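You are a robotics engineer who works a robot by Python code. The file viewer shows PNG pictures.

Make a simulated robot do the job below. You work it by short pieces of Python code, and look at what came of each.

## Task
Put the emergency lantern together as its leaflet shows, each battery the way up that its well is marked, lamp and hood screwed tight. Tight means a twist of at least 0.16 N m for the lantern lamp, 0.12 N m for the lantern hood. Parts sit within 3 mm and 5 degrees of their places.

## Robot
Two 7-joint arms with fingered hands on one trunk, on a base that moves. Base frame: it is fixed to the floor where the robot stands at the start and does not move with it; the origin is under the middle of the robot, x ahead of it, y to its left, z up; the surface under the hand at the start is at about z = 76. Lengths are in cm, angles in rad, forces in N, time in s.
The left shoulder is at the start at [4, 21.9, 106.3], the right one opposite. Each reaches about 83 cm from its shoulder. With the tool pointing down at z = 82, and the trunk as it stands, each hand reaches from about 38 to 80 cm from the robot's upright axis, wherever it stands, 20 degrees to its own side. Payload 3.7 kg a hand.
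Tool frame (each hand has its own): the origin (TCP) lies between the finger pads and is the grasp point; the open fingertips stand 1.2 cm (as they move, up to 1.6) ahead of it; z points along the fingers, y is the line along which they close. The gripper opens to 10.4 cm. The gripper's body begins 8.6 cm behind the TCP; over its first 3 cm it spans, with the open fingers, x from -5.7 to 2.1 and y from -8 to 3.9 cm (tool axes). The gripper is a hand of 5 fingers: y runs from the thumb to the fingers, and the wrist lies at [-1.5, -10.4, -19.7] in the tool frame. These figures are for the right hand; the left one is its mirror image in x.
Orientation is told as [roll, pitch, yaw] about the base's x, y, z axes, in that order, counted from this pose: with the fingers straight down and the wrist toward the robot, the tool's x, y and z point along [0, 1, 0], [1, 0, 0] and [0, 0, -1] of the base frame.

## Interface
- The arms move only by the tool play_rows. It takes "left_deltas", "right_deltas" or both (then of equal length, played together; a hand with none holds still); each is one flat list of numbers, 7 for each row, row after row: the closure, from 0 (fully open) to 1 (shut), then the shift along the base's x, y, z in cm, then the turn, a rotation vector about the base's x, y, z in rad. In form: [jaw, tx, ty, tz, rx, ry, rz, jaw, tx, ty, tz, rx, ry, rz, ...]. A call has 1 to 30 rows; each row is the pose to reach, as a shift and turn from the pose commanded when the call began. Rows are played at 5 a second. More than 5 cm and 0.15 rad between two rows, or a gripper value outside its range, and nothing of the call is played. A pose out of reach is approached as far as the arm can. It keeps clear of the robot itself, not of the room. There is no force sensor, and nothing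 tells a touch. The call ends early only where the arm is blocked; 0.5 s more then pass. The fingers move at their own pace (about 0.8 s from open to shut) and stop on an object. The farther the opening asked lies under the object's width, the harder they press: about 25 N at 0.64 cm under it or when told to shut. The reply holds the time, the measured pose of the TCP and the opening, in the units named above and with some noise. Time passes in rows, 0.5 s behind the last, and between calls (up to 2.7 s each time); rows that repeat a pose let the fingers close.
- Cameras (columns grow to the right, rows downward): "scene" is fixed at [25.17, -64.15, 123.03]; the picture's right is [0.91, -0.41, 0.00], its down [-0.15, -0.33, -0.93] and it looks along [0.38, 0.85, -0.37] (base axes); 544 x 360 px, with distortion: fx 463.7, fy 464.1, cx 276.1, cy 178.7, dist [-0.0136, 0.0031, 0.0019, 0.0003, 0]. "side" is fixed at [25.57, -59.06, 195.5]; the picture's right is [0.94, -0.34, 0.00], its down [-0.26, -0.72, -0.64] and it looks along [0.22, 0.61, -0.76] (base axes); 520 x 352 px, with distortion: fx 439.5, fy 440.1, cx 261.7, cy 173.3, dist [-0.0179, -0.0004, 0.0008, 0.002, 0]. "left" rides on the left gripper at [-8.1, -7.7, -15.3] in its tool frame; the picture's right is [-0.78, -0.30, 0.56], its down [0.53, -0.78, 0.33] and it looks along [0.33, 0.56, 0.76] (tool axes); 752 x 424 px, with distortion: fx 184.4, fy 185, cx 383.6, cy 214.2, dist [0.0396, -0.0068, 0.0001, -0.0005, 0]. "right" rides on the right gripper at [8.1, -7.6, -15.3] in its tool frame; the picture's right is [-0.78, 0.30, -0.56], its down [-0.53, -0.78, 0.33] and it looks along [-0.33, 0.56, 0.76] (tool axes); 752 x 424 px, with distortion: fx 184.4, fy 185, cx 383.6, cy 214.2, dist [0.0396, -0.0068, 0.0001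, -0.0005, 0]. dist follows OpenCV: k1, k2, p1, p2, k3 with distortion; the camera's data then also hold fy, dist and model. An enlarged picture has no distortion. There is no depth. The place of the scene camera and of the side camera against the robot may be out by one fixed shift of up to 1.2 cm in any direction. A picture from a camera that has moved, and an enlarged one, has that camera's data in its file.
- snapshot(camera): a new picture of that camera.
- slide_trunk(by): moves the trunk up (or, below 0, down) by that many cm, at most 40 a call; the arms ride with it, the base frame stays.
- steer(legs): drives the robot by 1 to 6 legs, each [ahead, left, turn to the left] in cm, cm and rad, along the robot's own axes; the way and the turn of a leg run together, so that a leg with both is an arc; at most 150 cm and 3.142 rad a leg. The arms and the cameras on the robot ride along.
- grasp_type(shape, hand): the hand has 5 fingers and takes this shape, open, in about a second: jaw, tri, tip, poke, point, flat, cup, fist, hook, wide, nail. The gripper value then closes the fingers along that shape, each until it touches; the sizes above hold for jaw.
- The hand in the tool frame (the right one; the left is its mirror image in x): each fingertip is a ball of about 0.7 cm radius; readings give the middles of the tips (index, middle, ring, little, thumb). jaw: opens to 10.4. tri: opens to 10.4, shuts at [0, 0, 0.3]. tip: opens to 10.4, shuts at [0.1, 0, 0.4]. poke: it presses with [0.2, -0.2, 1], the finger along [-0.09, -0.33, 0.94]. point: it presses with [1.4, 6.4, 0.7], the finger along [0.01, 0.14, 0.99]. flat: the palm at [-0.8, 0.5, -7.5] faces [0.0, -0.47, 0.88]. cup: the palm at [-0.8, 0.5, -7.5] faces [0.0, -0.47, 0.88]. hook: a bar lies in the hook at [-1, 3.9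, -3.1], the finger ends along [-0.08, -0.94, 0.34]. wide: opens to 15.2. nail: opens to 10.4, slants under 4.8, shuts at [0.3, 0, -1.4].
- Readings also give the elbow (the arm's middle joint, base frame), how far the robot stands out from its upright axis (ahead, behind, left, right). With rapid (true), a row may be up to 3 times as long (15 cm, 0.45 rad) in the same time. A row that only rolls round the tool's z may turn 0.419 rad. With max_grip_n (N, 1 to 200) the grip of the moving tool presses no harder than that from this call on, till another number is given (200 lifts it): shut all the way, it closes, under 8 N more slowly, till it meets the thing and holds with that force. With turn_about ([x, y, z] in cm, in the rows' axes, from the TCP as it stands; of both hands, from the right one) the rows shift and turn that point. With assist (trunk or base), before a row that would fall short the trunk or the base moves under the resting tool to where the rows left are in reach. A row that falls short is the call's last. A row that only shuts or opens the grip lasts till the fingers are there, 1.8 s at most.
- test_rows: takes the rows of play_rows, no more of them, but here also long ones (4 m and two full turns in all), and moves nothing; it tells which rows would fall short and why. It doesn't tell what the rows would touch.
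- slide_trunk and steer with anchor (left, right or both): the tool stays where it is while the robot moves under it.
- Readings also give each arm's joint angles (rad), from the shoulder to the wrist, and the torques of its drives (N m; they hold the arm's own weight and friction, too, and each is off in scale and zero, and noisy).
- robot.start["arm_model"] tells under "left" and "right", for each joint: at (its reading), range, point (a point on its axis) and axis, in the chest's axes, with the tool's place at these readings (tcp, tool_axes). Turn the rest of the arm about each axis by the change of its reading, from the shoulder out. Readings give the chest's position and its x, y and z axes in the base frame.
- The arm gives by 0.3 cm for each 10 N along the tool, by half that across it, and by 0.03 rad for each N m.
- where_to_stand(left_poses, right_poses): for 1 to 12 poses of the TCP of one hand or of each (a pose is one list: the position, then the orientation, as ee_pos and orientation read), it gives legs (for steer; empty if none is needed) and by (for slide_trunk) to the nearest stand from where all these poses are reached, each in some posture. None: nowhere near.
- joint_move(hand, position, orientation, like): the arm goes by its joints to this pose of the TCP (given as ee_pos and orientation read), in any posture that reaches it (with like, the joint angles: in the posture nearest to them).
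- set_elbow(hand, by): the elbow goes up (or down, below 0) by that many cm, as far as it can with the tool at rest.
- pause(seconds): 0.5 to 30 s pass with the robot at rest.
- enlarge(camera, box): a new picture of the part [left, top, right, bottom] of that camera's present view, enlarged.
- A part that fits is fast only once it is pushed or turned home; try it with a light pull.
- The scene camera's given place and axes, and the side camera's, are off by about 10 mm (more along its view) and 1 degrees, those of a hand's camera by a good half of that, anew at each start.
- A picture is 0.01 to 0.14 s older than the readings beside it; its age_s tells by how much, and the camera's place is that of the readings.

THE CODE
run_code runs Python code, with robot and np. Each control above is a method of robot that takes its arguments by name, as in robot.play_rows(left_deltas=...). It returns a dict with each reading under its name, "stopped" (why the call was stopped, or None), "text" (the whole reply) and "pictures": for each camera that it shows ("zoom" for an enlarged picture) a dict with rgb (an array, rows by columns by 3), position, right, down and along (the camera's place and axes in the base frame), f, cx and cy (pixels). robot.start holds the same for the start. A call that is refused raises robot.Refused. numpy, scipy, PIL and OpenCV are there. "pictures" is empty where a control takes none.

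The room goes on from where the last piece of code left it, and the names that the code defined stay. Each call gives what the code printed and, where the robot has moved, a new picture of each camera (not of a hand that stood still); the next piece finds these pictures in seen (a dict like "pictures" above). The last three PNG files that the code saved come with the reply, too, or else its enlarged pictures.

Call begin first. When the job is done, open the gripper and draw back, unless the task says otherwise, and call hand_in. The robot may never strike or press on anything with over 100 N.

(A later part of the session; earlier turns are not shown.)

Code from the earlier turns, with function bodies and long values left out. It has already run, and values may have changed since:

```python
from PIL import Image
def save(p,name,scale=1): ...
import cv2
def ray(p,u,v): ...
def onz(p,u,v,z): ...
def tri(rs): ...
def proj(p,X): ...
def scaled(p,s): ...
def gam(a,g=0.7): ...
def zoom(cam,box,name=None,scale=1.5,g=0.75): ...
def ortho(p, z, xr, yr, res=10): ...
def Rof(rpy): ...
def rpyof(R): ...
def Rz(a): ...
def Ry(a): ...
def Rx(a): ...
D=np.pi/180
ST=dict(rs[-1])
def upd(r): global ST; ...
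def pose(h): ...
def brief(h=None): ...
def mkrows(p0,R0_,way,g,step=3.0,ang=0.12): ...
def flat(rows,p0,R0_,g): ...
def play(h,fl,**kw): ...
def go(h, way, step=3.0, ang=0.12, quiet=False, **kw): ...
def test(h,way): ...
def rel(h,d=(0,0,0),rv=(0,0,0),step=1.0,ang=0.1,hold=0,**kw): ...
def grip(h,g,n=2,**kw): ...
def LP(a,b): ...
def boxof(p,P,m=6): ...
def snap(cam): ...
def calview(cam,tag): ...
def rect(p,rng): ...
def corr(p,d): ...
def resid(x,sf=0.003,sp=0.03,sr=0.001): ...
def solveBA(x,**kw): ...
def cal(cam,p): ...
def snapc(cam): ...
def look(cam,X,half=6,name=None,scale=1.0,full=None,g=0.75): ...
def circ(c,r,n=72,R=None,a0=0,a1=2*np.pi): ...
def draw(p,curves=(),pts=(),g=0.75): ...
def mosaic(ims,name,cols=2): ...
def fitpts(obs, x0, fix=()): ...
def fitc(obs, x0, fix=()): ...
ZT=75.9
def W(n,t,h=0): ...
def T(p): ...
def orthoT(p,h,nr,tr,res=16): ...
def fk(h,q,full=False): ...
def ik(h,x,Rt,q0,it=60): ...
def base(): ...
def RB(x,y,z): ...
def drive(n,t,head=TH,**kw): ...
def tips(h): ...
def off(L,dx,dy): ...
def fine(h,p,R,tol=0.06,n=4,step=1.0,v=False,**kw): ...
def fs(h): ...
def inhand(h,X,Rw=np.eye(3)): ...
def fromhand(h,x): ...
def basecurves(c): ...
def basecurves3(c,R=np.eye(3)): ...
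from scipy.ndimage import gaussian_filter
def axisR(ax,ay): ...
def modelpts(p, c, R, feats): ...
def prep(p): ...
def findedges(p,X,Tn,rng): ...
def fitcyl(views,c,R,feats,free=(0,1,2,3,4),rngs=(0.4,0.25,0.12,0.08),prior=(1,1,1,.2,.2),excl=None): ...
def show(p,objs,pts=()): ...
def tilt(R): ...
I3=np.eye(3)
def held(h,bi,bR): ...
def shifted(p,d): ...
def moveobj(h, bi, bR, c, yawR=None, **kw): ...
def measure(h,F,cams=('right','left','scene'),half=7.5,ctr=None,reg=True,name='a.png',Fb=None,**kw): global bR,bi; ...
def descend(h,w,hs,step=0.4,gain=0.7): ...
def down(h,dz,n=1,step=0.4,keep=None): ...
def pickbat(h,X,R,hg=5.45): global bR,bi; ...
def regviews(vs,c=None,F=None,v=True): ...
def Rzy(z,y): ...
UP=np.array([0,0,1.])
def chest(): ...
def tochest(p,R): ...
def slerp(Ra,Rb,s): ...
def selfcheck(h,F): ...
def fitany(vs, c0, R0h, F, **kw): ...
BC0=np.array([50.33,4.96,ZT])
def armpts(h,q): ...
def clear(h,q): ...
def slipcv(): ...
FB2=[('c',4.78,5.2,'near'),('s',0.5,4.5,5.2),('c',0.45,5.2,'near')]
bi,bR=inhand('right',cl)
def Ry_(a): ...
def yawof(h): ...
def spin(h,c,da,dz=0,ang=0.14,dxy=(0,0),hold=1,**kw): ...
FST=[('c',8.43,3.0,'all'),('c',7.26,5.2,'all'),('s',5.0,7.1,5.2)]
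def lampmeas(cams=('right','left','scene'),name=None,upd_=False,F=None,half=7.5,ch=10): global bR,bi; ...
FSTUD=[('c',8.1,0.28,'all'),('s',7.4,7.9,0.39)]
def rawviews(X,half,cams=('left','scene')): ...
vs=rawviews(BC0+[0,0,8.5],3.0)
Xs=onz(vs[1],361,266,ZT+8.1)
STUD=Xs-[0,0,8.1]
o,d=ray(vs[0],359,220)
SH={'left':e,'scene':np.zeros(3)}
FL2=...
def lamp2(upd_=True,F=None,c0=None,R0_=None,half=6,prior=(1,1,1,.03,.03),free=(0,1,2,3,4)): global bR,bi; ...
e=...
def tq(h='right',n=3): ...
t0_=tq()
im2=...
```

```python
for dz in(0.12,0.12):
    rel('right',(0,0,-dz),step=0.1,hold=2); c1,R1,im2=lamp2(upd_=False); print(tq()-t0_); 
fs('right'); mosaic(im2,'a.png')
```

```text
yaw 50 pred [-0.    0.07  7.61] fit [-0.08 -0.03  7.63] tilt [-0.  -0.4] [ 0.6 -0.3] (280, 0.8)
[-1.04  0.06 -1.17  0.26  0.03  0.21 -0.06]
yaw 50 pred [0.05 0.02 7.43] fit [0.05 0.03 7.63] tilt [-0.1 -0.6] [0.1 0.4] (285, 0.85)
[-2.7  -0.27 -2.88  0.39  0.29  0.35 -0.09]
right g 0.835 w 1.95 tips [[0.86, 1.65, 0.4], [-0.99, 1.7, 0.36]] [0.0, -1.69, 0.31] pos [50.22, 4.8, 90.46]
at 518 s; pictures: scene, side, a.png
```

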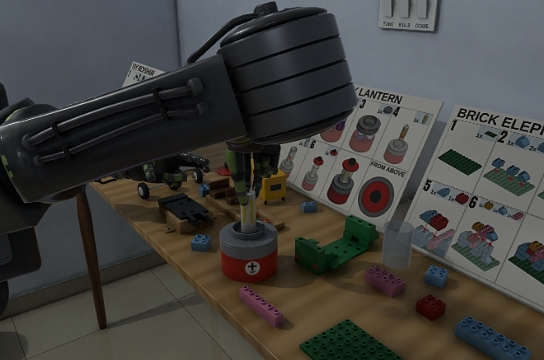

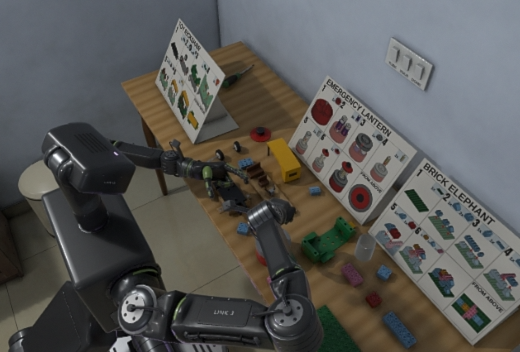

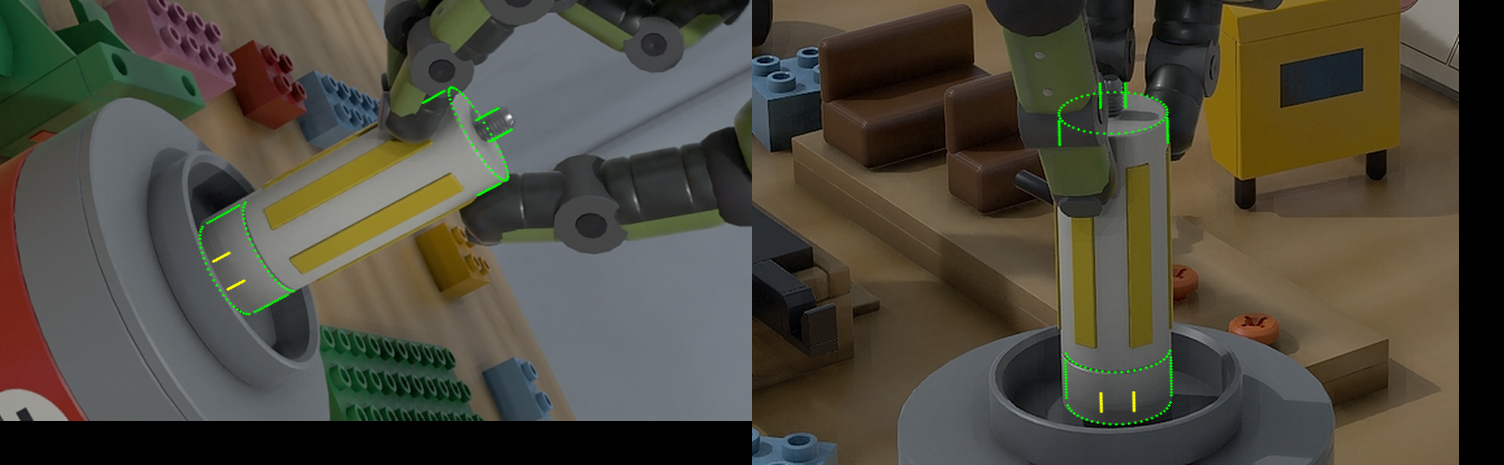

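```python
def unwrap(p,c,r,h0,h1,az0,az1,na=240,nh=30):
    az=np.linspace(az0,az1,na)*D; hs=np.linspace(h1,h0,nh); A_,H_=np.meshgrid(az,hs)
    X=np.stack([c[0]+r*np.cos(A_.ravel()),c[1]+r*np.sin(A_.ravel()),c[2]+H_.ravel()],1)
    uv=proj(p,X).astype(np.float32)
    return cv2.remap(np.asarray(p['rgb']).astype(np.float32),uv[:,0].reshape(A_.shape),uv[:,1].reshape(A_.shape),cv2.INTER_LINEAR),az/D
def status(lampc=None,name=None):
    p=look('scene',STUD+[0,0,7],8.5,scale=1.5)
    cb,_,qb=fitcyl([p],STUD,I3,FB2+FST[1:],free=(0,1),rngs=(0.5,0.25,0.1),prior=(1,1,1,1,1))
    im,az=unwrap(p,cb,5.2,1.2,4.4,-175,-45,400)
    m=((im[...,1]>0.6*im[...,0])&(im[...,1]>25)).astype(float); lab=(m.sum(0)@az)/m.sum() if m.sum()>50 else np.nan
    lc=cb.copy(); 
    im2,az2=unwrap(p,lc,1.31,9.6,11.5,-170,-50,240)
    y=np.clip((im2[...,0]+im2[...,1])/2-im2[...,2]-8,0,None).mean(0)/ (im2.mean()+1); y=(y>0.5*y.max()).astype(float)
    ph=np.angle((y*np.exp(1j*6*az2*D)).sum())/6/D
    print('base',cb-STUD,qb,'label az %.1f'%lab,'strip az %.1f'%ph,'yaw %.1f'%yawof('right'))
    return cb,lab,ph,show(p,[(cb,I3,FB2)])
s0=status()
spin('right',pose('right')[0],-80,dz=-0.03); s1=status(); c1,R1,im2=lamp2(upd_=False,c0=STUD+[0,0,7.6]); print(ST['right_joint torques'])
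spin('right',pose('right')[0],-80,dz=-0.03); s2=status(); c1,R1,im3=lamp2(upd_=False,c0=STUD+[0,0,7.6]); print(ST['right_joint torques'])
mosaic([s0[3],s2[3]]+im3,'a.png'); fs('right')
```

```text
base [-0.04 -0.04  0.  ] (131, 0.79) label az -104.2 strip az -23.3 yaw 49.9
base [-0.02 -0.14  0.  ] (129, 0.81) label az -105.1 strip az 17.8 yaw -29.7
yaw -30 pred [ 0.12 -0.35  7.41] fit [ 0.12 -0.05  7.67] tilt [-1.   0.3] [-1.2 -1.1] (265, 0.75)
[14.58, -0.92, 6.12, -2.95, 0.35, 0.6, -0.35]
base [-0.22 -0.2   0.  ] (128, 0.78) label az -106.8 strip az -2.1 yaw -109.7
yaw -110 pred [-0.32 -0.5   7.52] fit [-0.1  -0.1   7.75] tilt [-0.   0.9] [-0.3  0.8] (213, 0.89)
[16.62, -0.6, 6.28, -3.18, 0.91, 0.48, -0.21]
right g 0.835 w 1.93 tips [[0.87, 1.57, 0.39], [-0.72, 1.75, 0.34]] [0.1, -1.69, 0.25] pos [50.13, 4.8, 90.56]
at 527 s; pictures: scene, right, side, a.png
```

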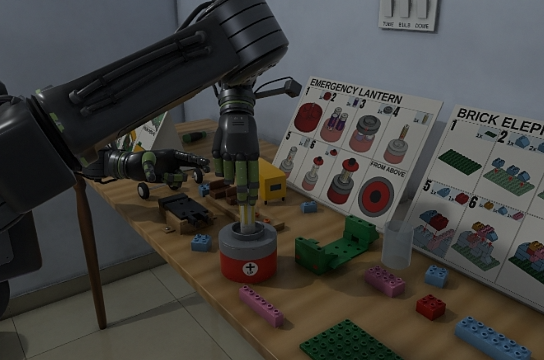

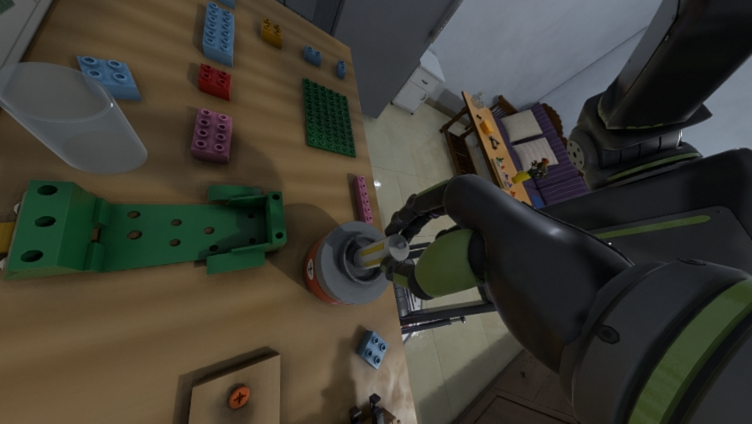

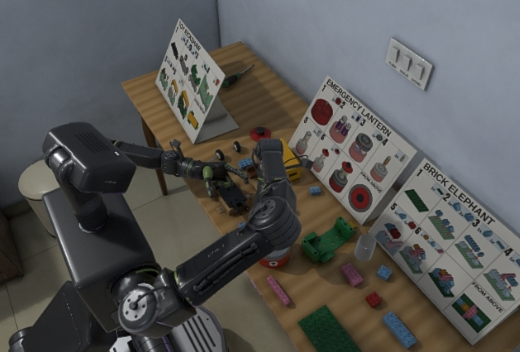

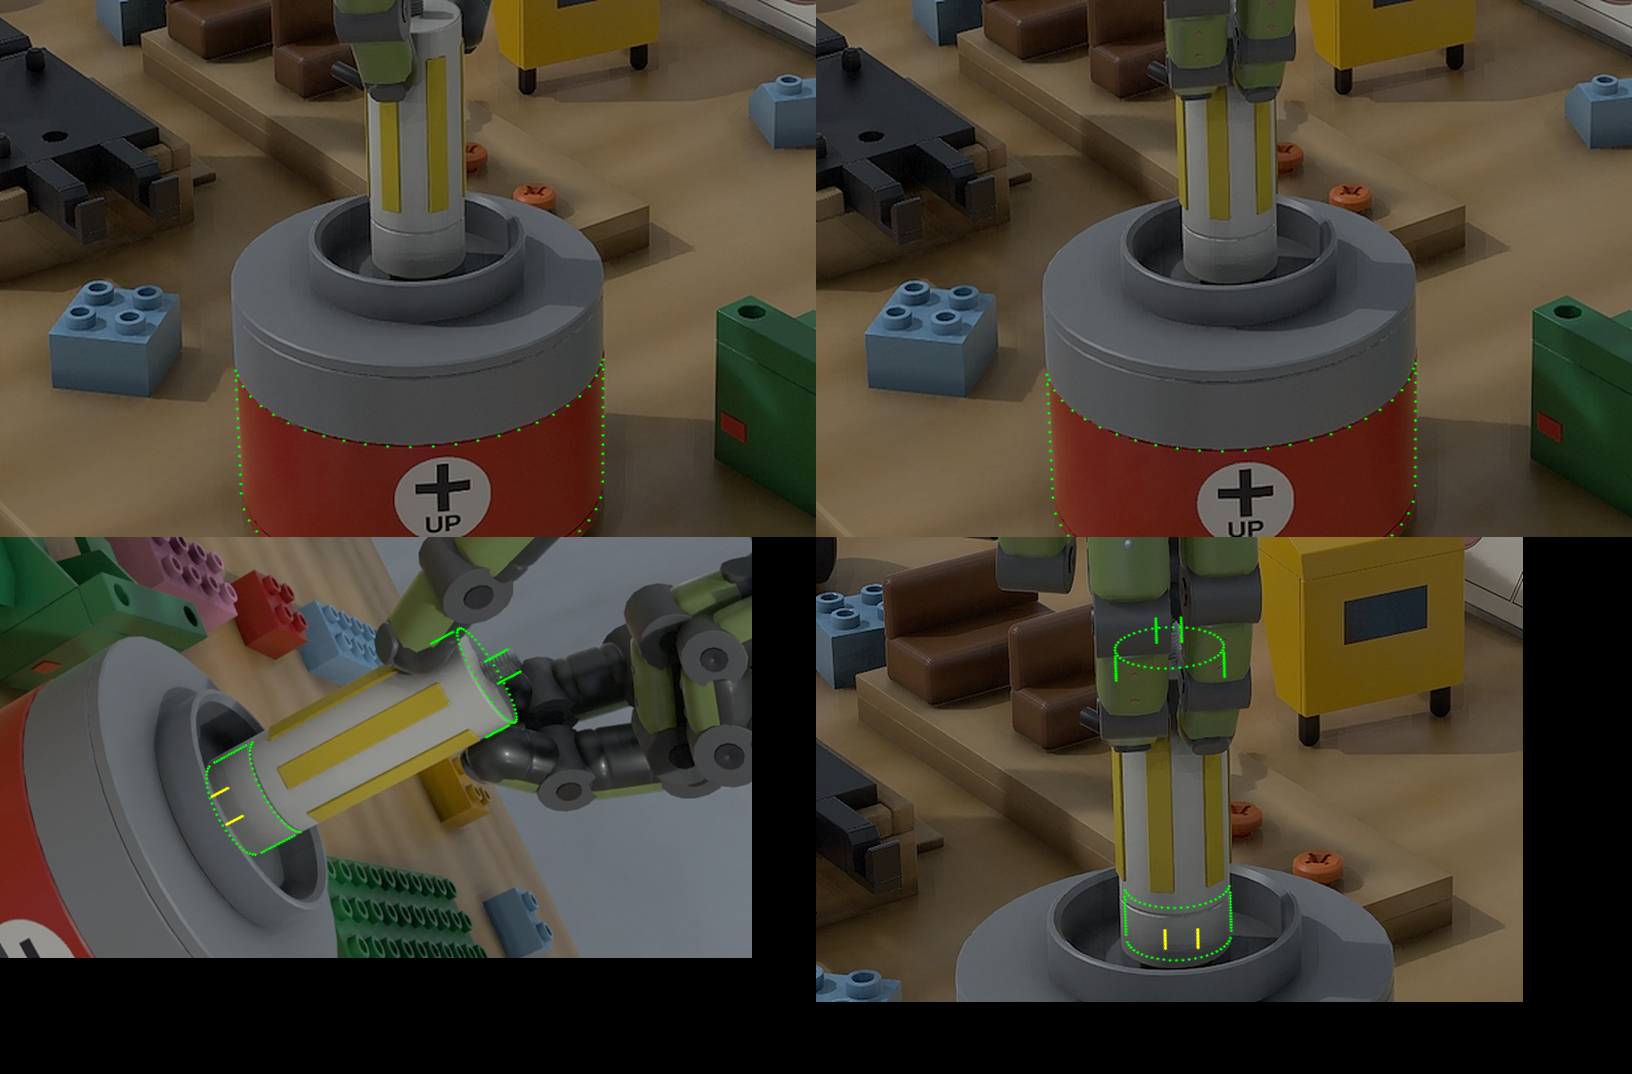

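```python
FRG=[('c',8.43,3.0,'near'),('c',7.26,3.0,'near'),('c',7.26,5.2,'all'),('c',4.78,5.2,'near'),('s',5.0,7.1,5.2),('s',0.5,4.5,5.2)]
FLz=[('s',0.3,1.3,1.25),('c',1.42,1.25,'near')]
LB=STUD.copy()
def height(lz=7.55,lc=None):
    global LB
    p=look('scene',LB+[0,0,7],6.5,scale=1.5)
    cb,_,qb=fitcyl([p],LB,I3,FRG,free=(0,1),rngs=(0.4,0.2,0.1,0.05),prior=(1,1,1,1,1)); LB=cb
    q=look('scene',cb+[0,0,8.6],2.6,scale=1.5)
    # collar groove: darkest line on the lamp front
    o=q['position']-cb; a0=np.degrees(np.arctan2(o[1],o[0]))
    im,az=unwrap(q,cb,1.25,7.9,9.6,a0-35,a0+35,60,171); pr=im.mean((1,2)); hs=np.linspace(9.6,7.9,171)
    dp=pr-gaussian_filter(pr,10); m=(hs>8.5)&(hs<9.25); hg=hs[m][dp[m].argmin()]
    print('  base',cb-STUD,qb,'groove %.3f'%hg,'-> lamp bottom %.3f'%(hg-1.42))
    return hg-1.42,draw(q,[circ(cb+[0,0,hg],1.25,36)])
z1,im1=height()
for gg in(0.78,0.66): grip('right',gg,n=1)
z2,im2=height()
spin('right',pose('right')[0],160,ang=0.3); z3,im3=height(); status()
mosaic([im1,im3],'a.png'); brief('right')
```

```text
base [-0.24 -0.21  0.  ] (160, 0.85) groove 9.050 -> lamp bottom 7.630
  base [-0.24 -0.2   0.  ] (165, 0.84) groove 9.040 -> lamp bottom 7.620
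  base [-0.24 -0.2   0.  ] (167, 0.87) groove 9.040 -> lamp bottom 7.620
base [-0.24 -0.2   0.  ] (127, 0.75) label az -107.0 strip az -3.4 yaw 50.4
right pos [49.96, 4.76, 90.3] rpy [-0.7 -0.7 50.4] w 3.58 q [ 2.11  0.78 -2.08  2.17 -1.84  0.78 -2.27] elb [39.67, -32.15, 118.04]
at 535 s; pictures: scene, right, side, a.png
```

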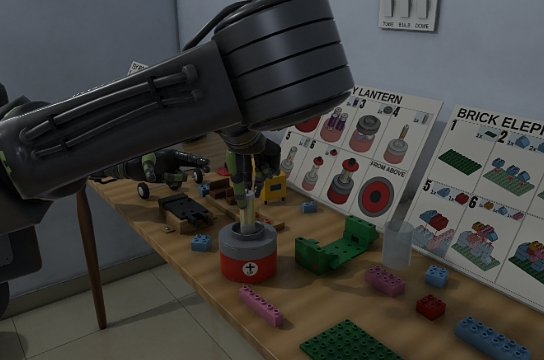

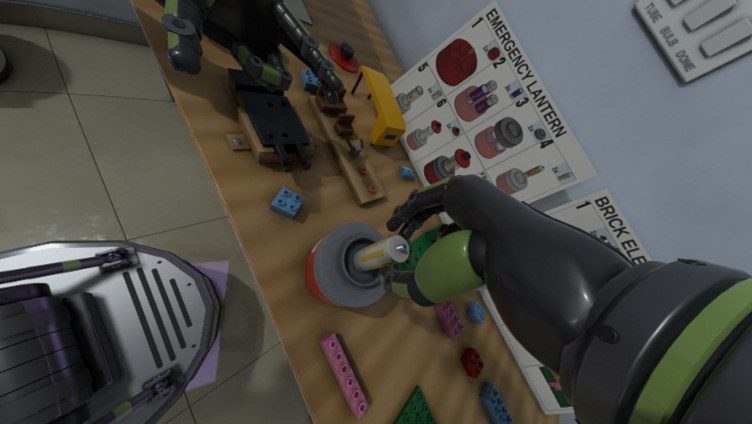

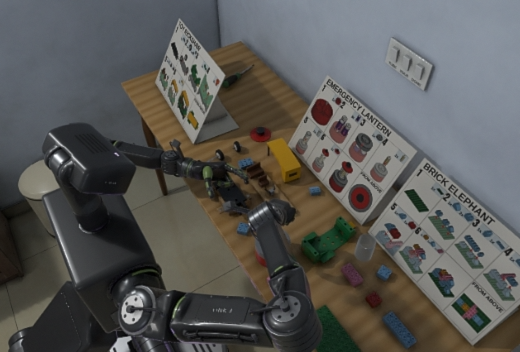

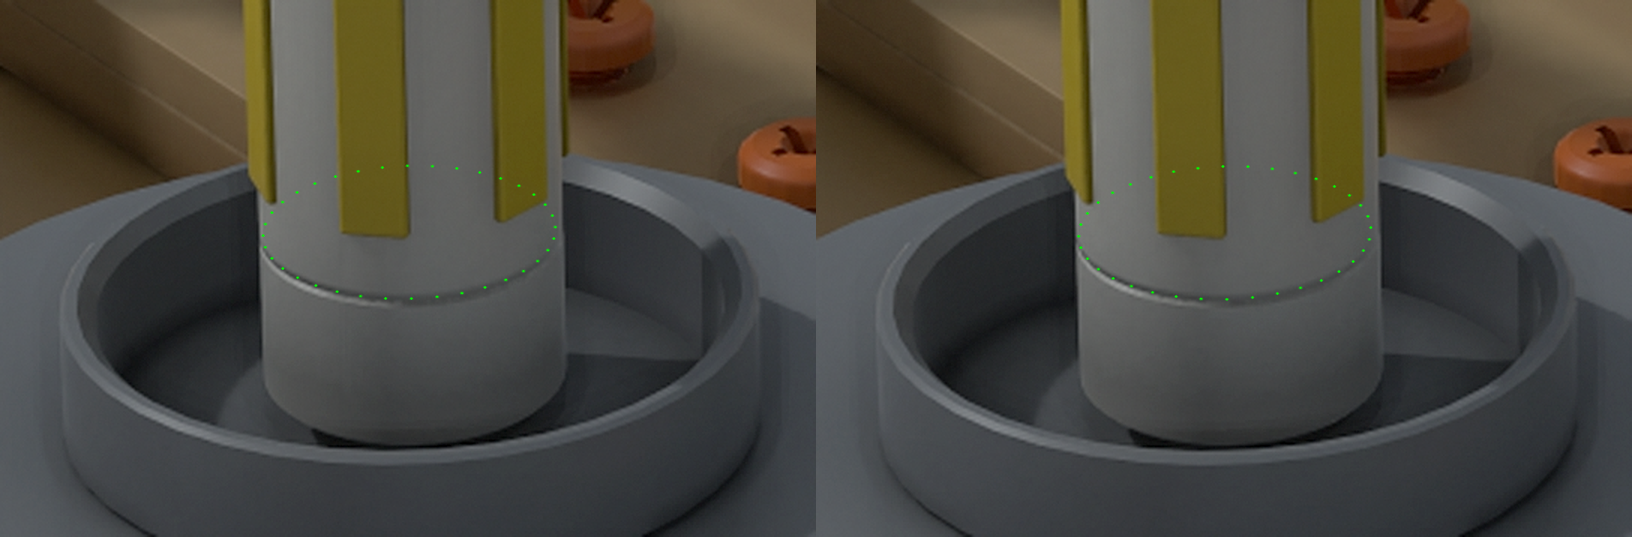

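```python
def stroke(hz,da=160,gs=(0.74,0.79),g=0.835,go_=0.66,push=0.12,pitch=0.125,maxn=14,dxy=(0.12,0.1),y0=50,ret=True,meas=True):
    R=Ry_(y0); tg=LB+[0,0,hz]-0.03*R[:,1]
    fine('right',tg,R,n=1,tol=0.12)
    for gg in gs: grip('right',gg,n=1,max_grip_n=maxn)
    grip('right',g,n=2,max_grip_n=maxn)
    if push: rel('right',(0,0,-push))
    spin('right',pose('right')[0],-da,dz=-pitch*da/360,dxy=dxy); t_=ST['right_joint torques']; w_=ST['right_gripper_width']
    s=status(); print('  tq',t_,'w',w_)
    if ret:
        for gg in(g-0.06,go_): grip('right',gg,n=1)
        spin('right',pose('right')[0],da,ang=0.3,dz=push,dxy=(-dxy[0],-dxy[1]))
    return s
for k in range(2):
    s=stroke(z3+7.0); z3,im3=height()
mosaic([s[3],im3],'a.png')
```

```text
base [-0.   -0.08  0.  ] (128, 0.8) label az -106.8 strip az 20.9 yaw -110.0
  tq [17.03, -0.02, 6.18, -3.64, 0.75, 0.55, -0.22] w 1.98
  base [ 0.   -0.08  0.  ] (166, 0.87) groove 8.990 -> lamp bottom 7.570
base [ 0.13 -0.08  0.  ] (130, 0.82) label az -107.2 strip az -13.2 yaw -110.2
  tq [16.76, 0.17, 4.69, -3.44, 0.38, 0.93, -0.07] w 2.2
  base [ 0.14 -0.08  0.  ] (167, 0.87) groove 8.940 -> lamp bottom 7.520
at 565 s; pictures: scene, side, a.png
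```

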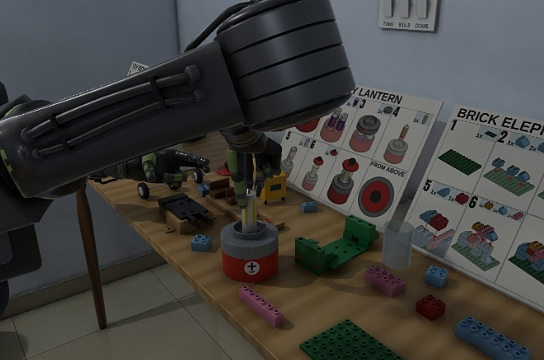

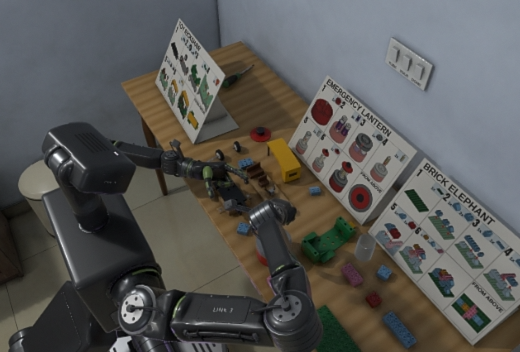

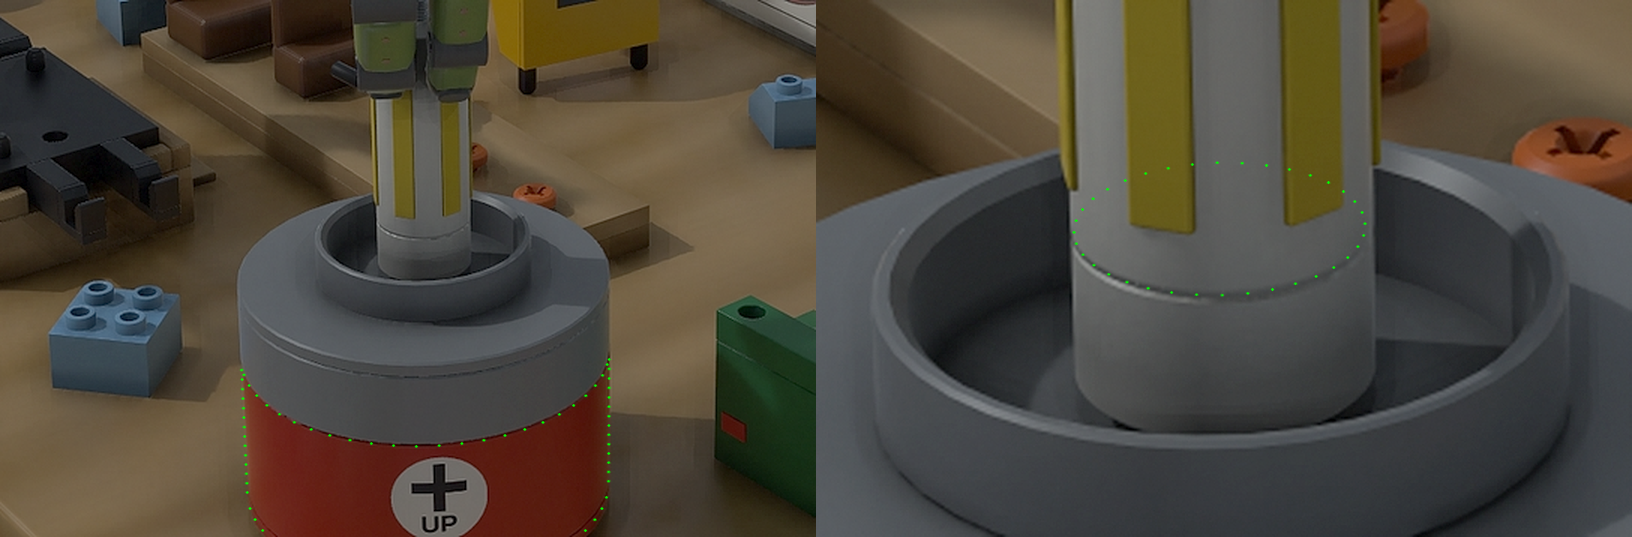

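```python
lab0=s[1]
for k in range(3):
    s=stroke(z3+7.0,dxy=(0.05,0.1)); z3,im3=height()
    if abs(s[1]-lab0)>10 or z3<7.36: break
    lab0=s[1]
mosaic([s[3],im3],'a.png')
```

```text
base [0.25 0.04 0.  ] (130, 0.82) label az -108.9 strip az 6.4 yaw -110.1
  tq [17.26, 0.2, 5.74, -3.71, 0.06, 0.55, -0.05] w 2.01
  base [0.26 0.04 0.  ] (165, 0.91) groove 8.880 -> lamp bottom 7.460
base [ 0.42 -0.02  0.  ] (130, 0.81) label az -111.5 strip az 25.3 yaw -110.0
  tq [16.17, 0.72, 4.98, -3.01, 0.68, 0.84, -0.21] w 1.95
  base [ 0.42 -0.03  0.  ] (166, 0.91) groove 8.820 -> lamp bottom 7.400
base [ 0.45 -0.12  0.  ] (131, 0.82) label az -112.4 strip az -11.2 yaw -110.1
  tq [18.33, 0.44, 6.76, -3.26, 0.56, 0.74, -0.24] w 2.07
  base [ 0.45 -0.12  0.  ] (165, 0.92) groove 8.760 -> lamp bottom 7.340
at 611 s; pictures: scene, right, side, a.png
```

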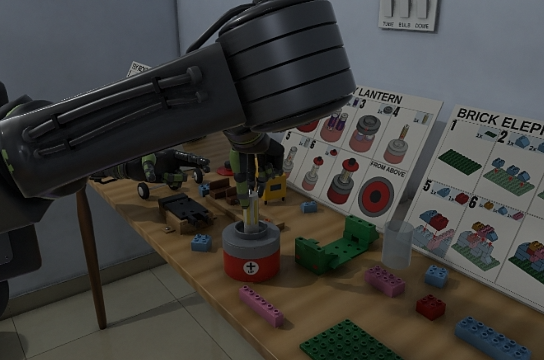

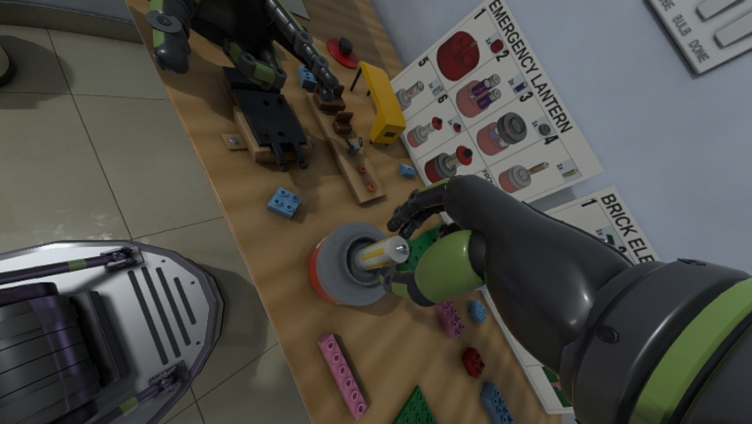

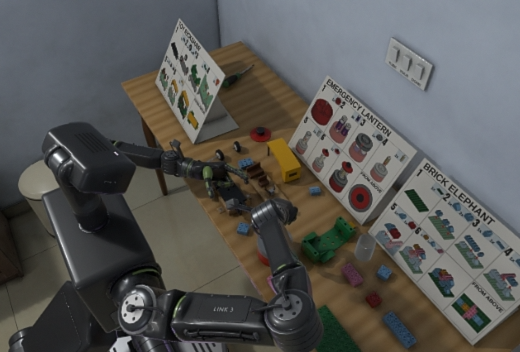

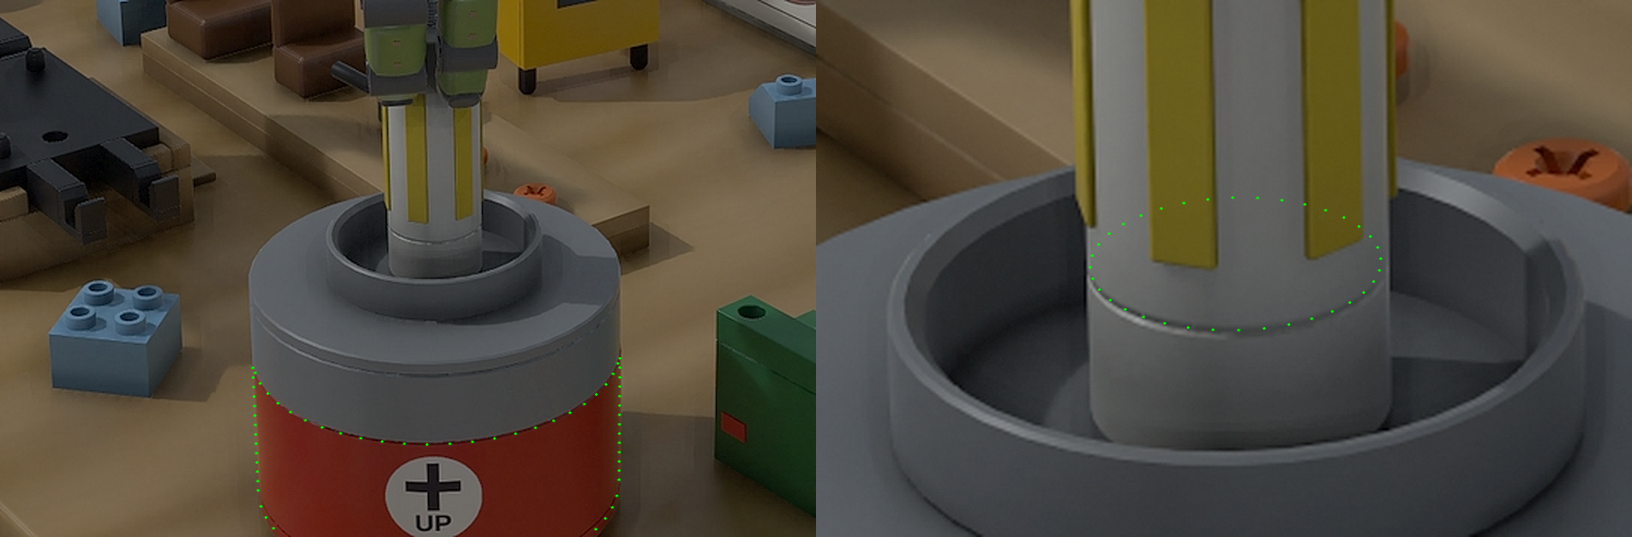

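```python
def regrip(hz,y0=50,gs=(0.74,0.79),g=0.835,maxn=14):
    R=Ry_(y0); tg=LB+[0,0,hz]-0.03*R[:,1]
    fine('right',tg,R,n=1,tol=0.12)
    for gg in gs: grip('right',gg,n=1,max_grip_n=maxn)
    grip('right',g,n=2,max_grip_n=maxn)
regrip(z3+7.0); rel('right',(0,0,-0.1)); s=status(); print(ST['right_joint torques'])
lab0=s[1]
for k in range(8):
    spin('right',pose('right')[0],-20,dz=-0.007); s=status(); print('   ',ST['right_joint torques'],ST['right_fingertips'][:2],ST['right_fingertips'][4])
    if abs(s[1]-lab0)>15: break
z3,im3=height(); mosaic([s[3],im3],'a.png')
```

```text
base [ 0.46 -0.12  0.  ] (130, 0.81) label az -112.6 strip az -11.0 yaw 49.7
[14.53, -2.65, 7.89, -3.69, -0.63, -0.05, -0.18]
base [ 0.46 -0.11  0.  ] (130, 0.82) label az -112.6 strip az -28.8 yaw 29.9
    [14.3, -2.62, 7.38, -3.62, -0.49, -0.03, -0.16] [[0.95, 1.53, 0.45], [-0.85, 1.6, 0.27]] [-0.08, -1.89, 0.25]
base [ 0.46 -0.11  0.  ] (130, 0.83) label az -112.6 strip az 11.3 yaw 10.1
    [14.65, -1.29, 6.57, -3.64, -0.45, 0.27, -0.17] [[0.95, 1.53, 0.45], [-0.85, 1.6, 0.27]] [0.04, -1.82, 0.29]
base [ 0.46 -0.11  0.  ] (131, 0.8) label az -112.6 strip az -8.3 yaw -10.0
    [13.89, -1.4, 6.15, -3.34, -0.41, 0.35, -0.17] [[0.83, 1.47, 0.36], [-0.9, 1.62, 0.39]] [0.04, -1.82, 0.29]
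base [ 0.46 -0.09  0.  ] (130, 0.8) label az -112.6 strip az -27.3 yaw -30.1
    [16.26, -0.22, 7.24, -3.55, -0.42, 0.27, -0.15] [[0.87, 1.52, 0.36], [-0.87, 1.69, 0.39]] [0.04, -1.82, 0.29]
base [ 0.35 -0.07  0.  ] (128, 0.83) label az -113.8 strip az 11.2 yaw -50.3
    [16.67, 0.11, 7.3, -3.19, -0.35, 0.45, -0.04] [[0.74, 1.5, 0.37], [-0.87, 1.69, 0.39]] [0.04, -1.82, 0.29]
base [ 0.3  -0.07  0.  ] (130, 0.8) label az -114.3 strip az -5.7 yaw -70.1
    [16.43, 0.15, 6.76, -3.34, 0.04, 0.28, -0.2] [[0.74, 1.45, 0.38], [-0.94, 1.66, 0.25]] [0.04, -1.82, 0.29]
base [ 0.13 -0.04  0.  ] (130, 0.84) label az -117.6 strip az -14.0 yaw -89.8
    [17.44, -0.05, 6.44, -3.65, -0.35, 0.47, -0.11] [[0.91, 1.52, 0.28], [-0.85, 1.7, 0.37]] [-0.13, -1.73, 0.35]
base [0.19 0.14 0.  ] (130, 0.78) label az -126.5 strip az -24.5 yaw -110.2
    [19.0, -0.84, 7.09, -3.41, 0.61, 0.61, -0.19] [[0.96, 1.45, 0.4], [-0.92, 1.68, 0.31]] [0.2, -1.65, 0.27]
  base [0.19 0.14 0.  ] (166, 0.89) groove 8.740 -> lamp bottom 7.320
at 632 s; pictures: scene, right, side, a.png
```

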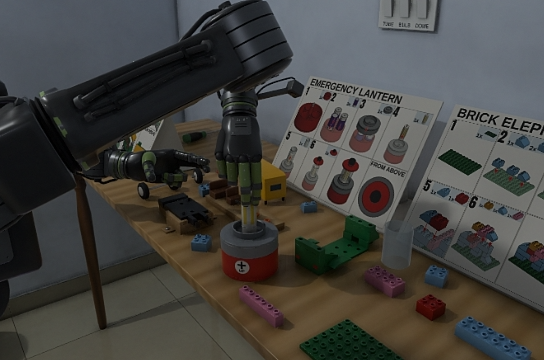

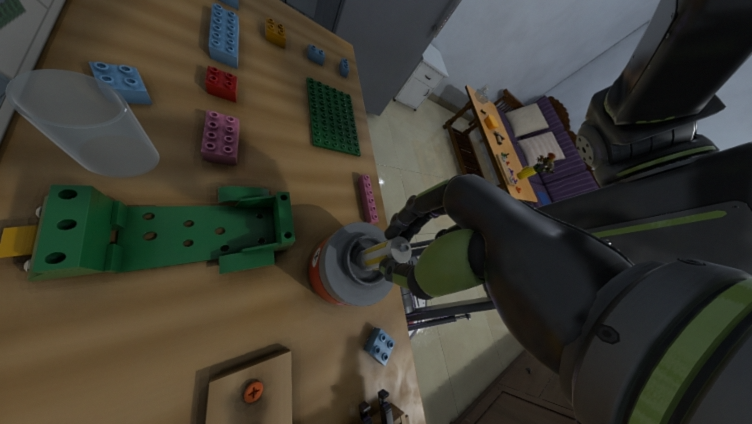

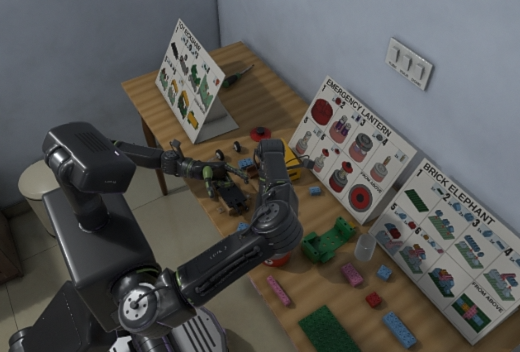

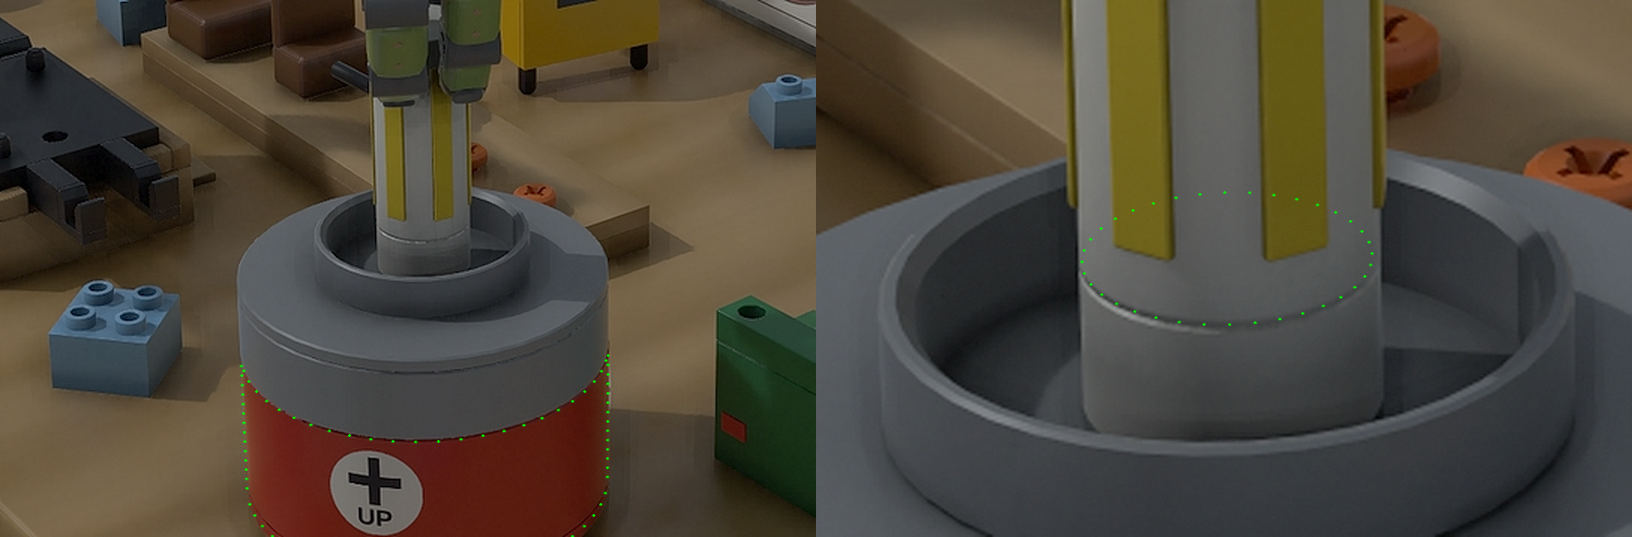

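```python
def jac(h,at=None):
    c,A=chest(); x,R,Pj,Aj=fk(h,np.array(ST[h+'_joint angles']),True); Pw=c+(A@Pj.T).T; Aw=(A@Aj.T).T; xw=c+A@x
    return np.vstack([np.cross(Aw,(xw-Pw)/100).T,Aw.T])
SIG=np.array([0.4,0.4,0.3,0.2,0.08,0.06,0.04])
def wrench(h,dt,mt=0.5):
    # force and moment that the hand exerts at the TCP
    J=jac(h); A_=np.vstack([J.T/SIG[:,None],np.diag([0,0,0,1/mt,1/mt,0])]); b_=np.r_[dt/SIG,np.zeros(6)]
    w,*_=np.linalg.lstsq(A_,b_,rcond=None); sd=np.sqrt(np.diag(np.linalg.inv(A_.T@A_))); return w,sd
for gg in(0.78,0.66): grip('right',gg,n=1)
s=status()
spin('right',pose('right')[0],110,ang=0.3,dz=0.5)
fine('right',LB+[0,0,z3+7.1],Ry_(0),n=2)
tb=tq(n=6); print(tb); print(wrench('right',np.zeros(7))[1])
for gg in(0.74,0.79): grip('right',gg,n=1,max_grip_n=200)
grip('right',0.87,n=3,max_grip_n=200); fs('right'); print(wrench('right',tq(n=4)-tb)[0])
for k in range(5):
    rel('right',(0,0,-0.18),hold=1); w,sd=wrench('right',tq(n=3)-tb)
    print(k,np.array(ST['right_ee_pos'])-LB,w,ST['right_gripper_width'],[t[2] for t in ST['right_fingertips']])
    if w[2]<-28: break
s=status(); Image.fromarray(gam(look('scene',LB+[0,0,13],4,scale=1.5)['rgb'])).save('a.png')
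```

```text
base [0.14 0.2  0.  ] (128, 0.81) label az -126.4 strip az -24.4 yaw -110.4
[15.4  -1.2   7.48 -3.58 -0.88  0.39 -0.15]
[0.69 1.27 0.9  0.25 0.17 0.14]
right g 0.87 w 1.83 tips [[0.96, 1.75, 0.36], [-0.86, 1.57, 0.45]] [0.09, -1.47, 0.21] pos [50.54, 5.14, 90.45]
[-0.41 -0.54  0.54  0.02  0.14  0.08]
0 [ 0.11 -0.04 14.51] [ 0.71 -1.18 -4.14  0.04  0.26  0.06] 1.94 [0.38, 0.31, -6.47, -7.0, 0.22]
1 [ 0.1  -0.02 14.49] [ 0.41 -1.04 -5.95 -0.07  0.39  0.05] 1.94 [0.38, 0.31, -6.47, -7.0, 0.25]
2 [-0.2   0.04 14.29] [  1.97   0.92 -11.13  -0.18   0.36  -0.06] 1.9 [0.38, 0.31, -6.47, -7.0, 0.25]
3 [-0.02  0.16 14.42] [  1.85  -0.99 -12.23   0.04   0.58   0.08] 1.89 [0.31, 0.3, -6.47, -7.0, 0.21]
4 [ 0.07 -0.01 14.45] [  1.78  -0.   -15.44  -0.01   0.52  -0.12] 1.95 [0.24, 0.31, -6.47, -7.0, 0.16]
base [0.43 0.2  0.  ] (130, 0.76) label az -125.0 strip az -17.1 yaw -0.2
at 658 s; pictures: scene, right, side, a.png
```

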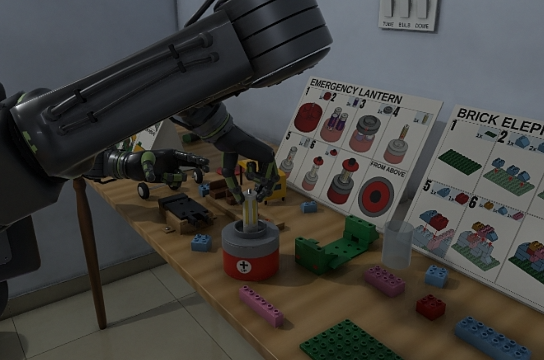

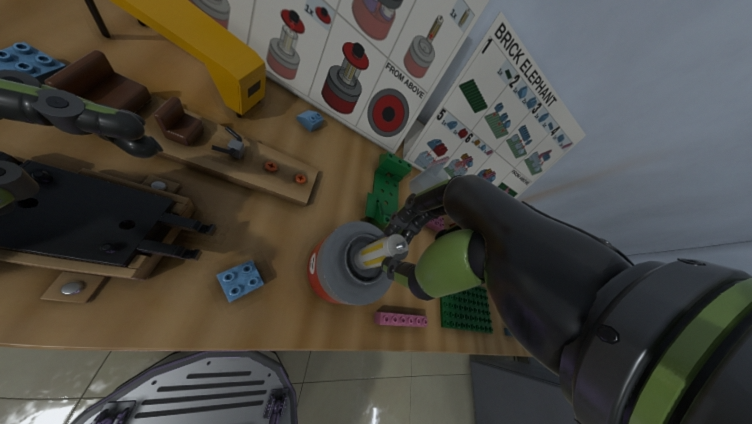

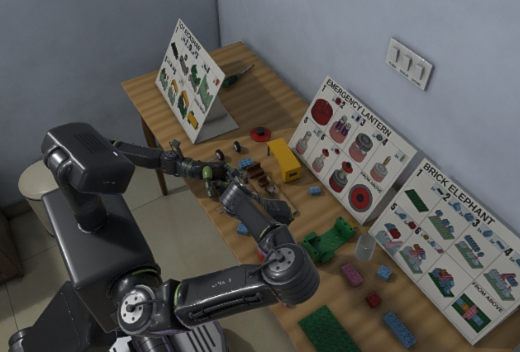

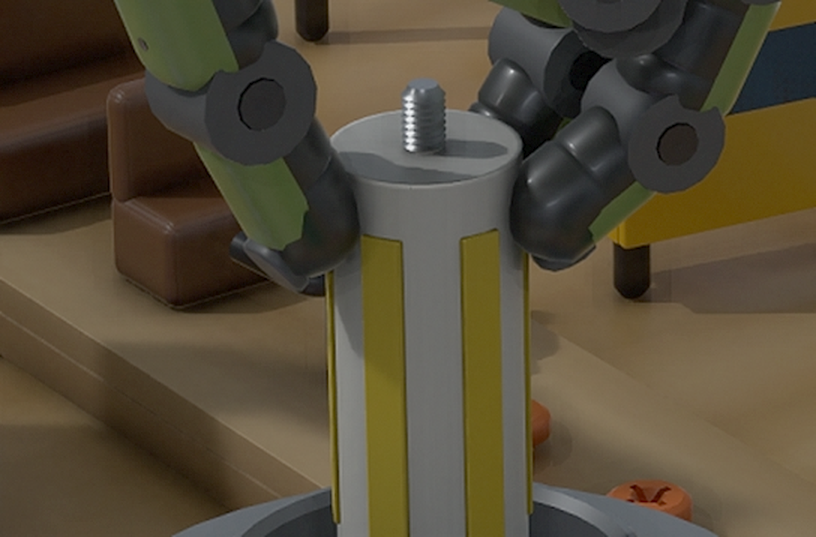

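```python
tot=0.9
for k in range(5):
    rel('right',(0,0,-0.18),hold=1); tot+=0.18; w,sd=wrench('right',tq(n=3)-tb)
    print(k,np.array(ST['right_ee_pos'])-LB,w,ST['right_gripper_width'],[t[2] for t in ST['right_fingertips']])
    if w[2]<-26: break
im1=gam(look('scene',LB+[0,0,13],4,scale=1.3)['rgb'])
rel('right',(0,0,tot-0.35),step=0.3,hold=1); print(np.array(ST['right_ee_pos'])-LB,wrench('right',tq(n=3)-tb)[0])
for gg in(0.79,0.66): grip('right',gg,n=1)
s=status(); z3,im3=height()
mosaic([im1,s[3]],'a.png')
```

```text
0 [ 0.06  0.15 14.35] [  2.46   1.08 -19.53  -0.16   0.62  -0.2 ] 1.89 [0.31, 0.31, -6.47, -7.0, 0.25]
1 [ 0.03 -0.01 14.21] [  3.39   2.36 -24.01  -0.35   0.63  -0.22] 1.92 [0.34, 0.32, -6.47, -7.0, 0.13]
2 [-0.03 -0.01 14.27] [  4.17   0.47 -25.84  -0.23   0.87  -0.06] 1.97 [0.34, 0.35, -6.47, -7.0, 0.22]
3 [-0.03  0.02 14.16] [  5.92   0.56 -29.24  -0.21   0.87  -0.03] 1.97 [0.34, 0.35, -6.47, -7.0, 0.22]
[-0.08  0.04 14.28] [-0.14 -0.65 -4.36  0.04  0.2   0.  ]
base [0.44 0.23 0.  ] (129, 0.8) label az -125.0 strip az -18.5 yaw -0.2
  base [0.45 0.24 0.  ] (163, 0.88) groove 8.730 -> lamp bottom 7.310
at 673 s; pictures: scene, right, side, a.png
```

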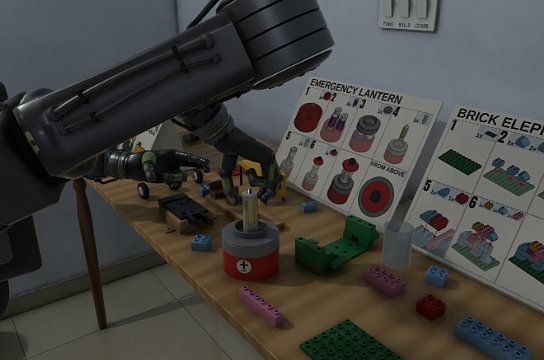

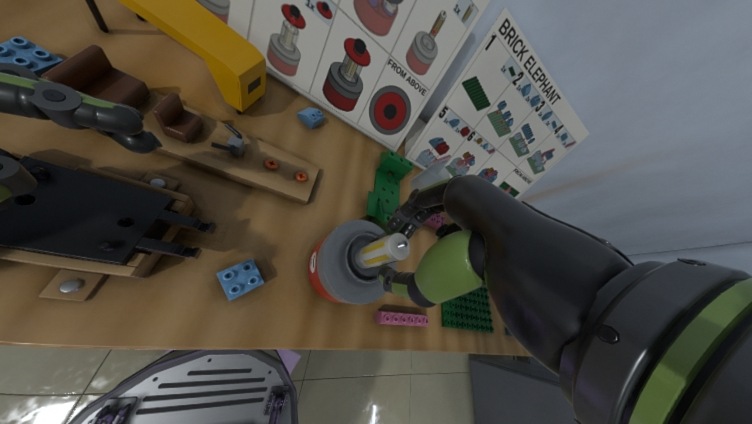

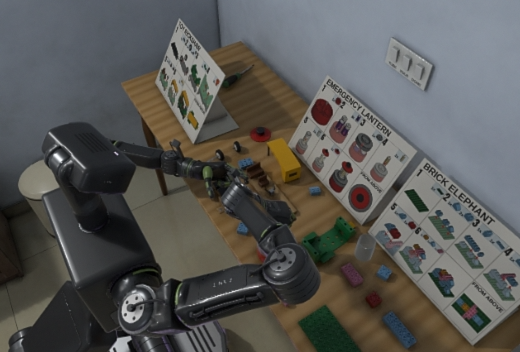

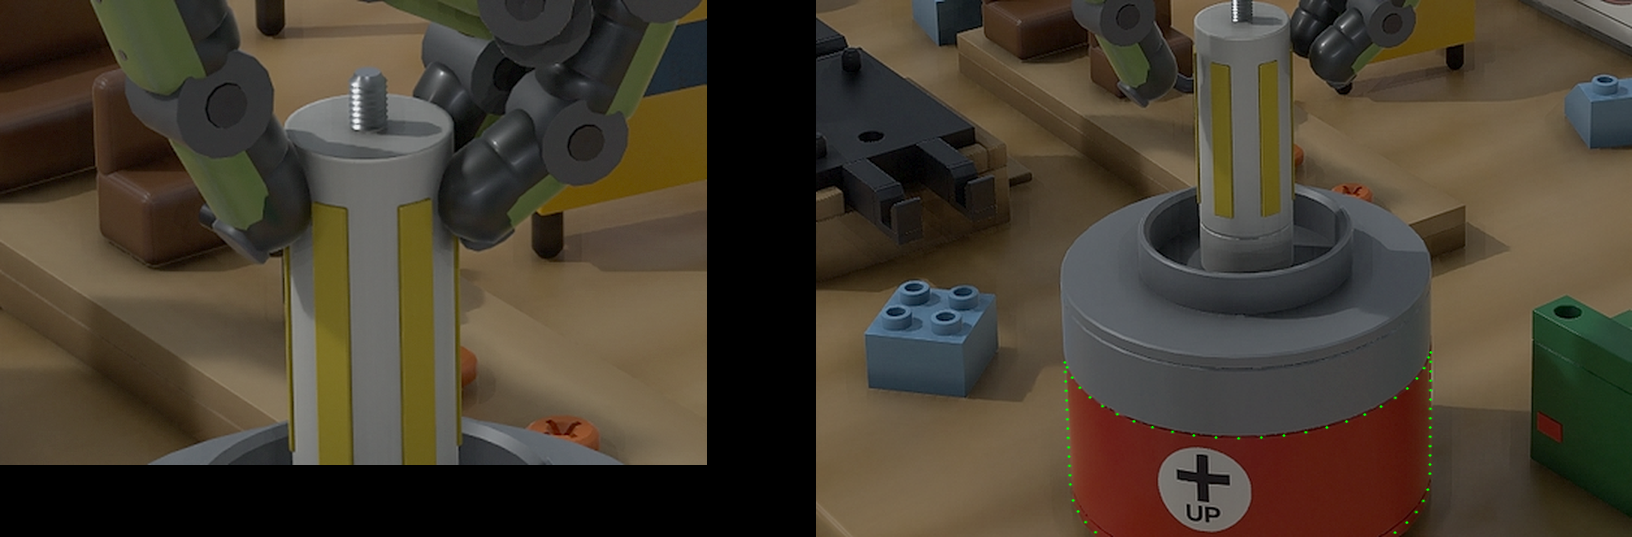

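```python
def relang():
    global LB
    p=look('scene',LB+[0,0,5],6.5,scale=1.5)
    cb,_,qb=fitcyl([p],LB,I3,FRG,free=(0,1),rngs=(0.4,0.2,0.1,0.05),prior=(1,1,1,1,1)); LB=cb
    im,az=unwrap(p,cb,5.2,1.0,4.5,-185,-35,600)
    m=((im[...,1]>0.6*im[...,0])&(im[...,1]>25)); col=m.sum(0)>1; idx=np.where(col)[0]
    lab=(m.sum(0)@az)/m.sum() if m.sum()>50 else np.nan
    q=look('scene',cb+[0,0,9.6],2.4,scale=1.5)
    cl_,_,ql=fitcyl([q],cb+[0,0,7.3],I3,[('s',0.75,1.35,1.29)],free=(0,1),rngs=(0.15,0.08),prior=(.1,.1,1,1,1))
    o=q['position']-cb; a0=np.degrees(np.arctan2(o[1],o[0]))
    im2,az2=unwrap(q,cl_*[1,1,0]+[0,0,ZT],1.35,9.5,10.6,a0-60,a0+60,480)
    y=(1-im2[...,2]/(0.5*(im2[...,0]+im2[...,1])+1)).mean(0); y=(y>0.4).astype(float)
    e=np.diff(y); up=az2[1:][e>0]; dn=az2[1:][e<0]; cs_=[(u+dn[dn>u][0])/2 for u in up if (dn>u).any() and dn[dn>u][0]-u>15]
    st=min(cs_,key=lambda a:abs(a-a0)) if cs_ else np.nan
    print('  base',cb-STUD,'lamp off',(cl_-cb)[:2],'label %.1f strip %.1f rel %.1f yaw %.1f'%(lab,st,(st-lab)%60,yawof('right')))
    return lab,st,gam(p['rgb']),gam(q['rgb'])
a=relang()
rel('right',(0,0,5),step=1.5); a=relang()
azh=-58*D; pit=30*D; dh=np.array([np.cos(azh),np.sin(azh),0]); zh=dh*np.cos(pit)-UP*np.sin(pit); RH=Rzy(zh,np.cross(UP,dh))
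TH_=LB-1.0*dh+[0,0,4.25]; print(rpyof(RH)/D)
way=[(TH_-dh*12+[0,0,8],RH),(TH_-dh*7+[0,0,2],RH),(TH_,RH)]
print(test('left',way)); brief('left')
for q0_ in(ST['left_joint angles'],[0.9,0.6,-1.0,2.0,0.3,-0.5,2.2],[1.5,0.6,-1.5,2.0,1.0,-0.8,1.5]):
    q,ok=ik('left',*tochest(TH_,RH),q0_); print(ok,q,T(armpts('left',q)[0][3]))
```

```text
base [0.46 0.23 0.  ] lamp off [-0.01 -0.07] label -125.0 strip -138.5 rel 46.5 yaw -0.2
  base [0.46 0.24 0.  ] lamp off [-0.01 -0.08] label -125.0 strip -138.5 rel 46.4 yaw -0.1
[-60.   0.  32.]
every row is in reach
left fingertips at the last pose, as now bent (base frame): [[55.6, 8.8, 80.6], [55.2, 9.5, 79.1], [46.4, 11.0, 80.6], [45.7, 11.9, 79.9], [45.3, 2.9, 79.9]]
left pos [42.27, 22.86, 90.06] rpy [-89.8   0.1  11.9] w 9.59 q [ 0.14  1.08 -0.58  2.16  2.75 -0.16 -0.24] elb [2.36, 53.95, 90.88]
False [ 0.53  0.49 -1.21  2.08  2.82  1.04 -0.86] [25.23 38.23  6.32]
True [ 0.55  0.41 -1.17  2.08 -0.17 -1.06  2.17] [26.32 36.    5.89]
True [ 0.77  0.47 -1.4   2.08 -0.18 -1.1   2.41] [30.55 37.65 10.17]
at 677 s; pictures: scene, right, side, 1232_zoom.png, 1235_zoom.png, 1237_zoom.png
```

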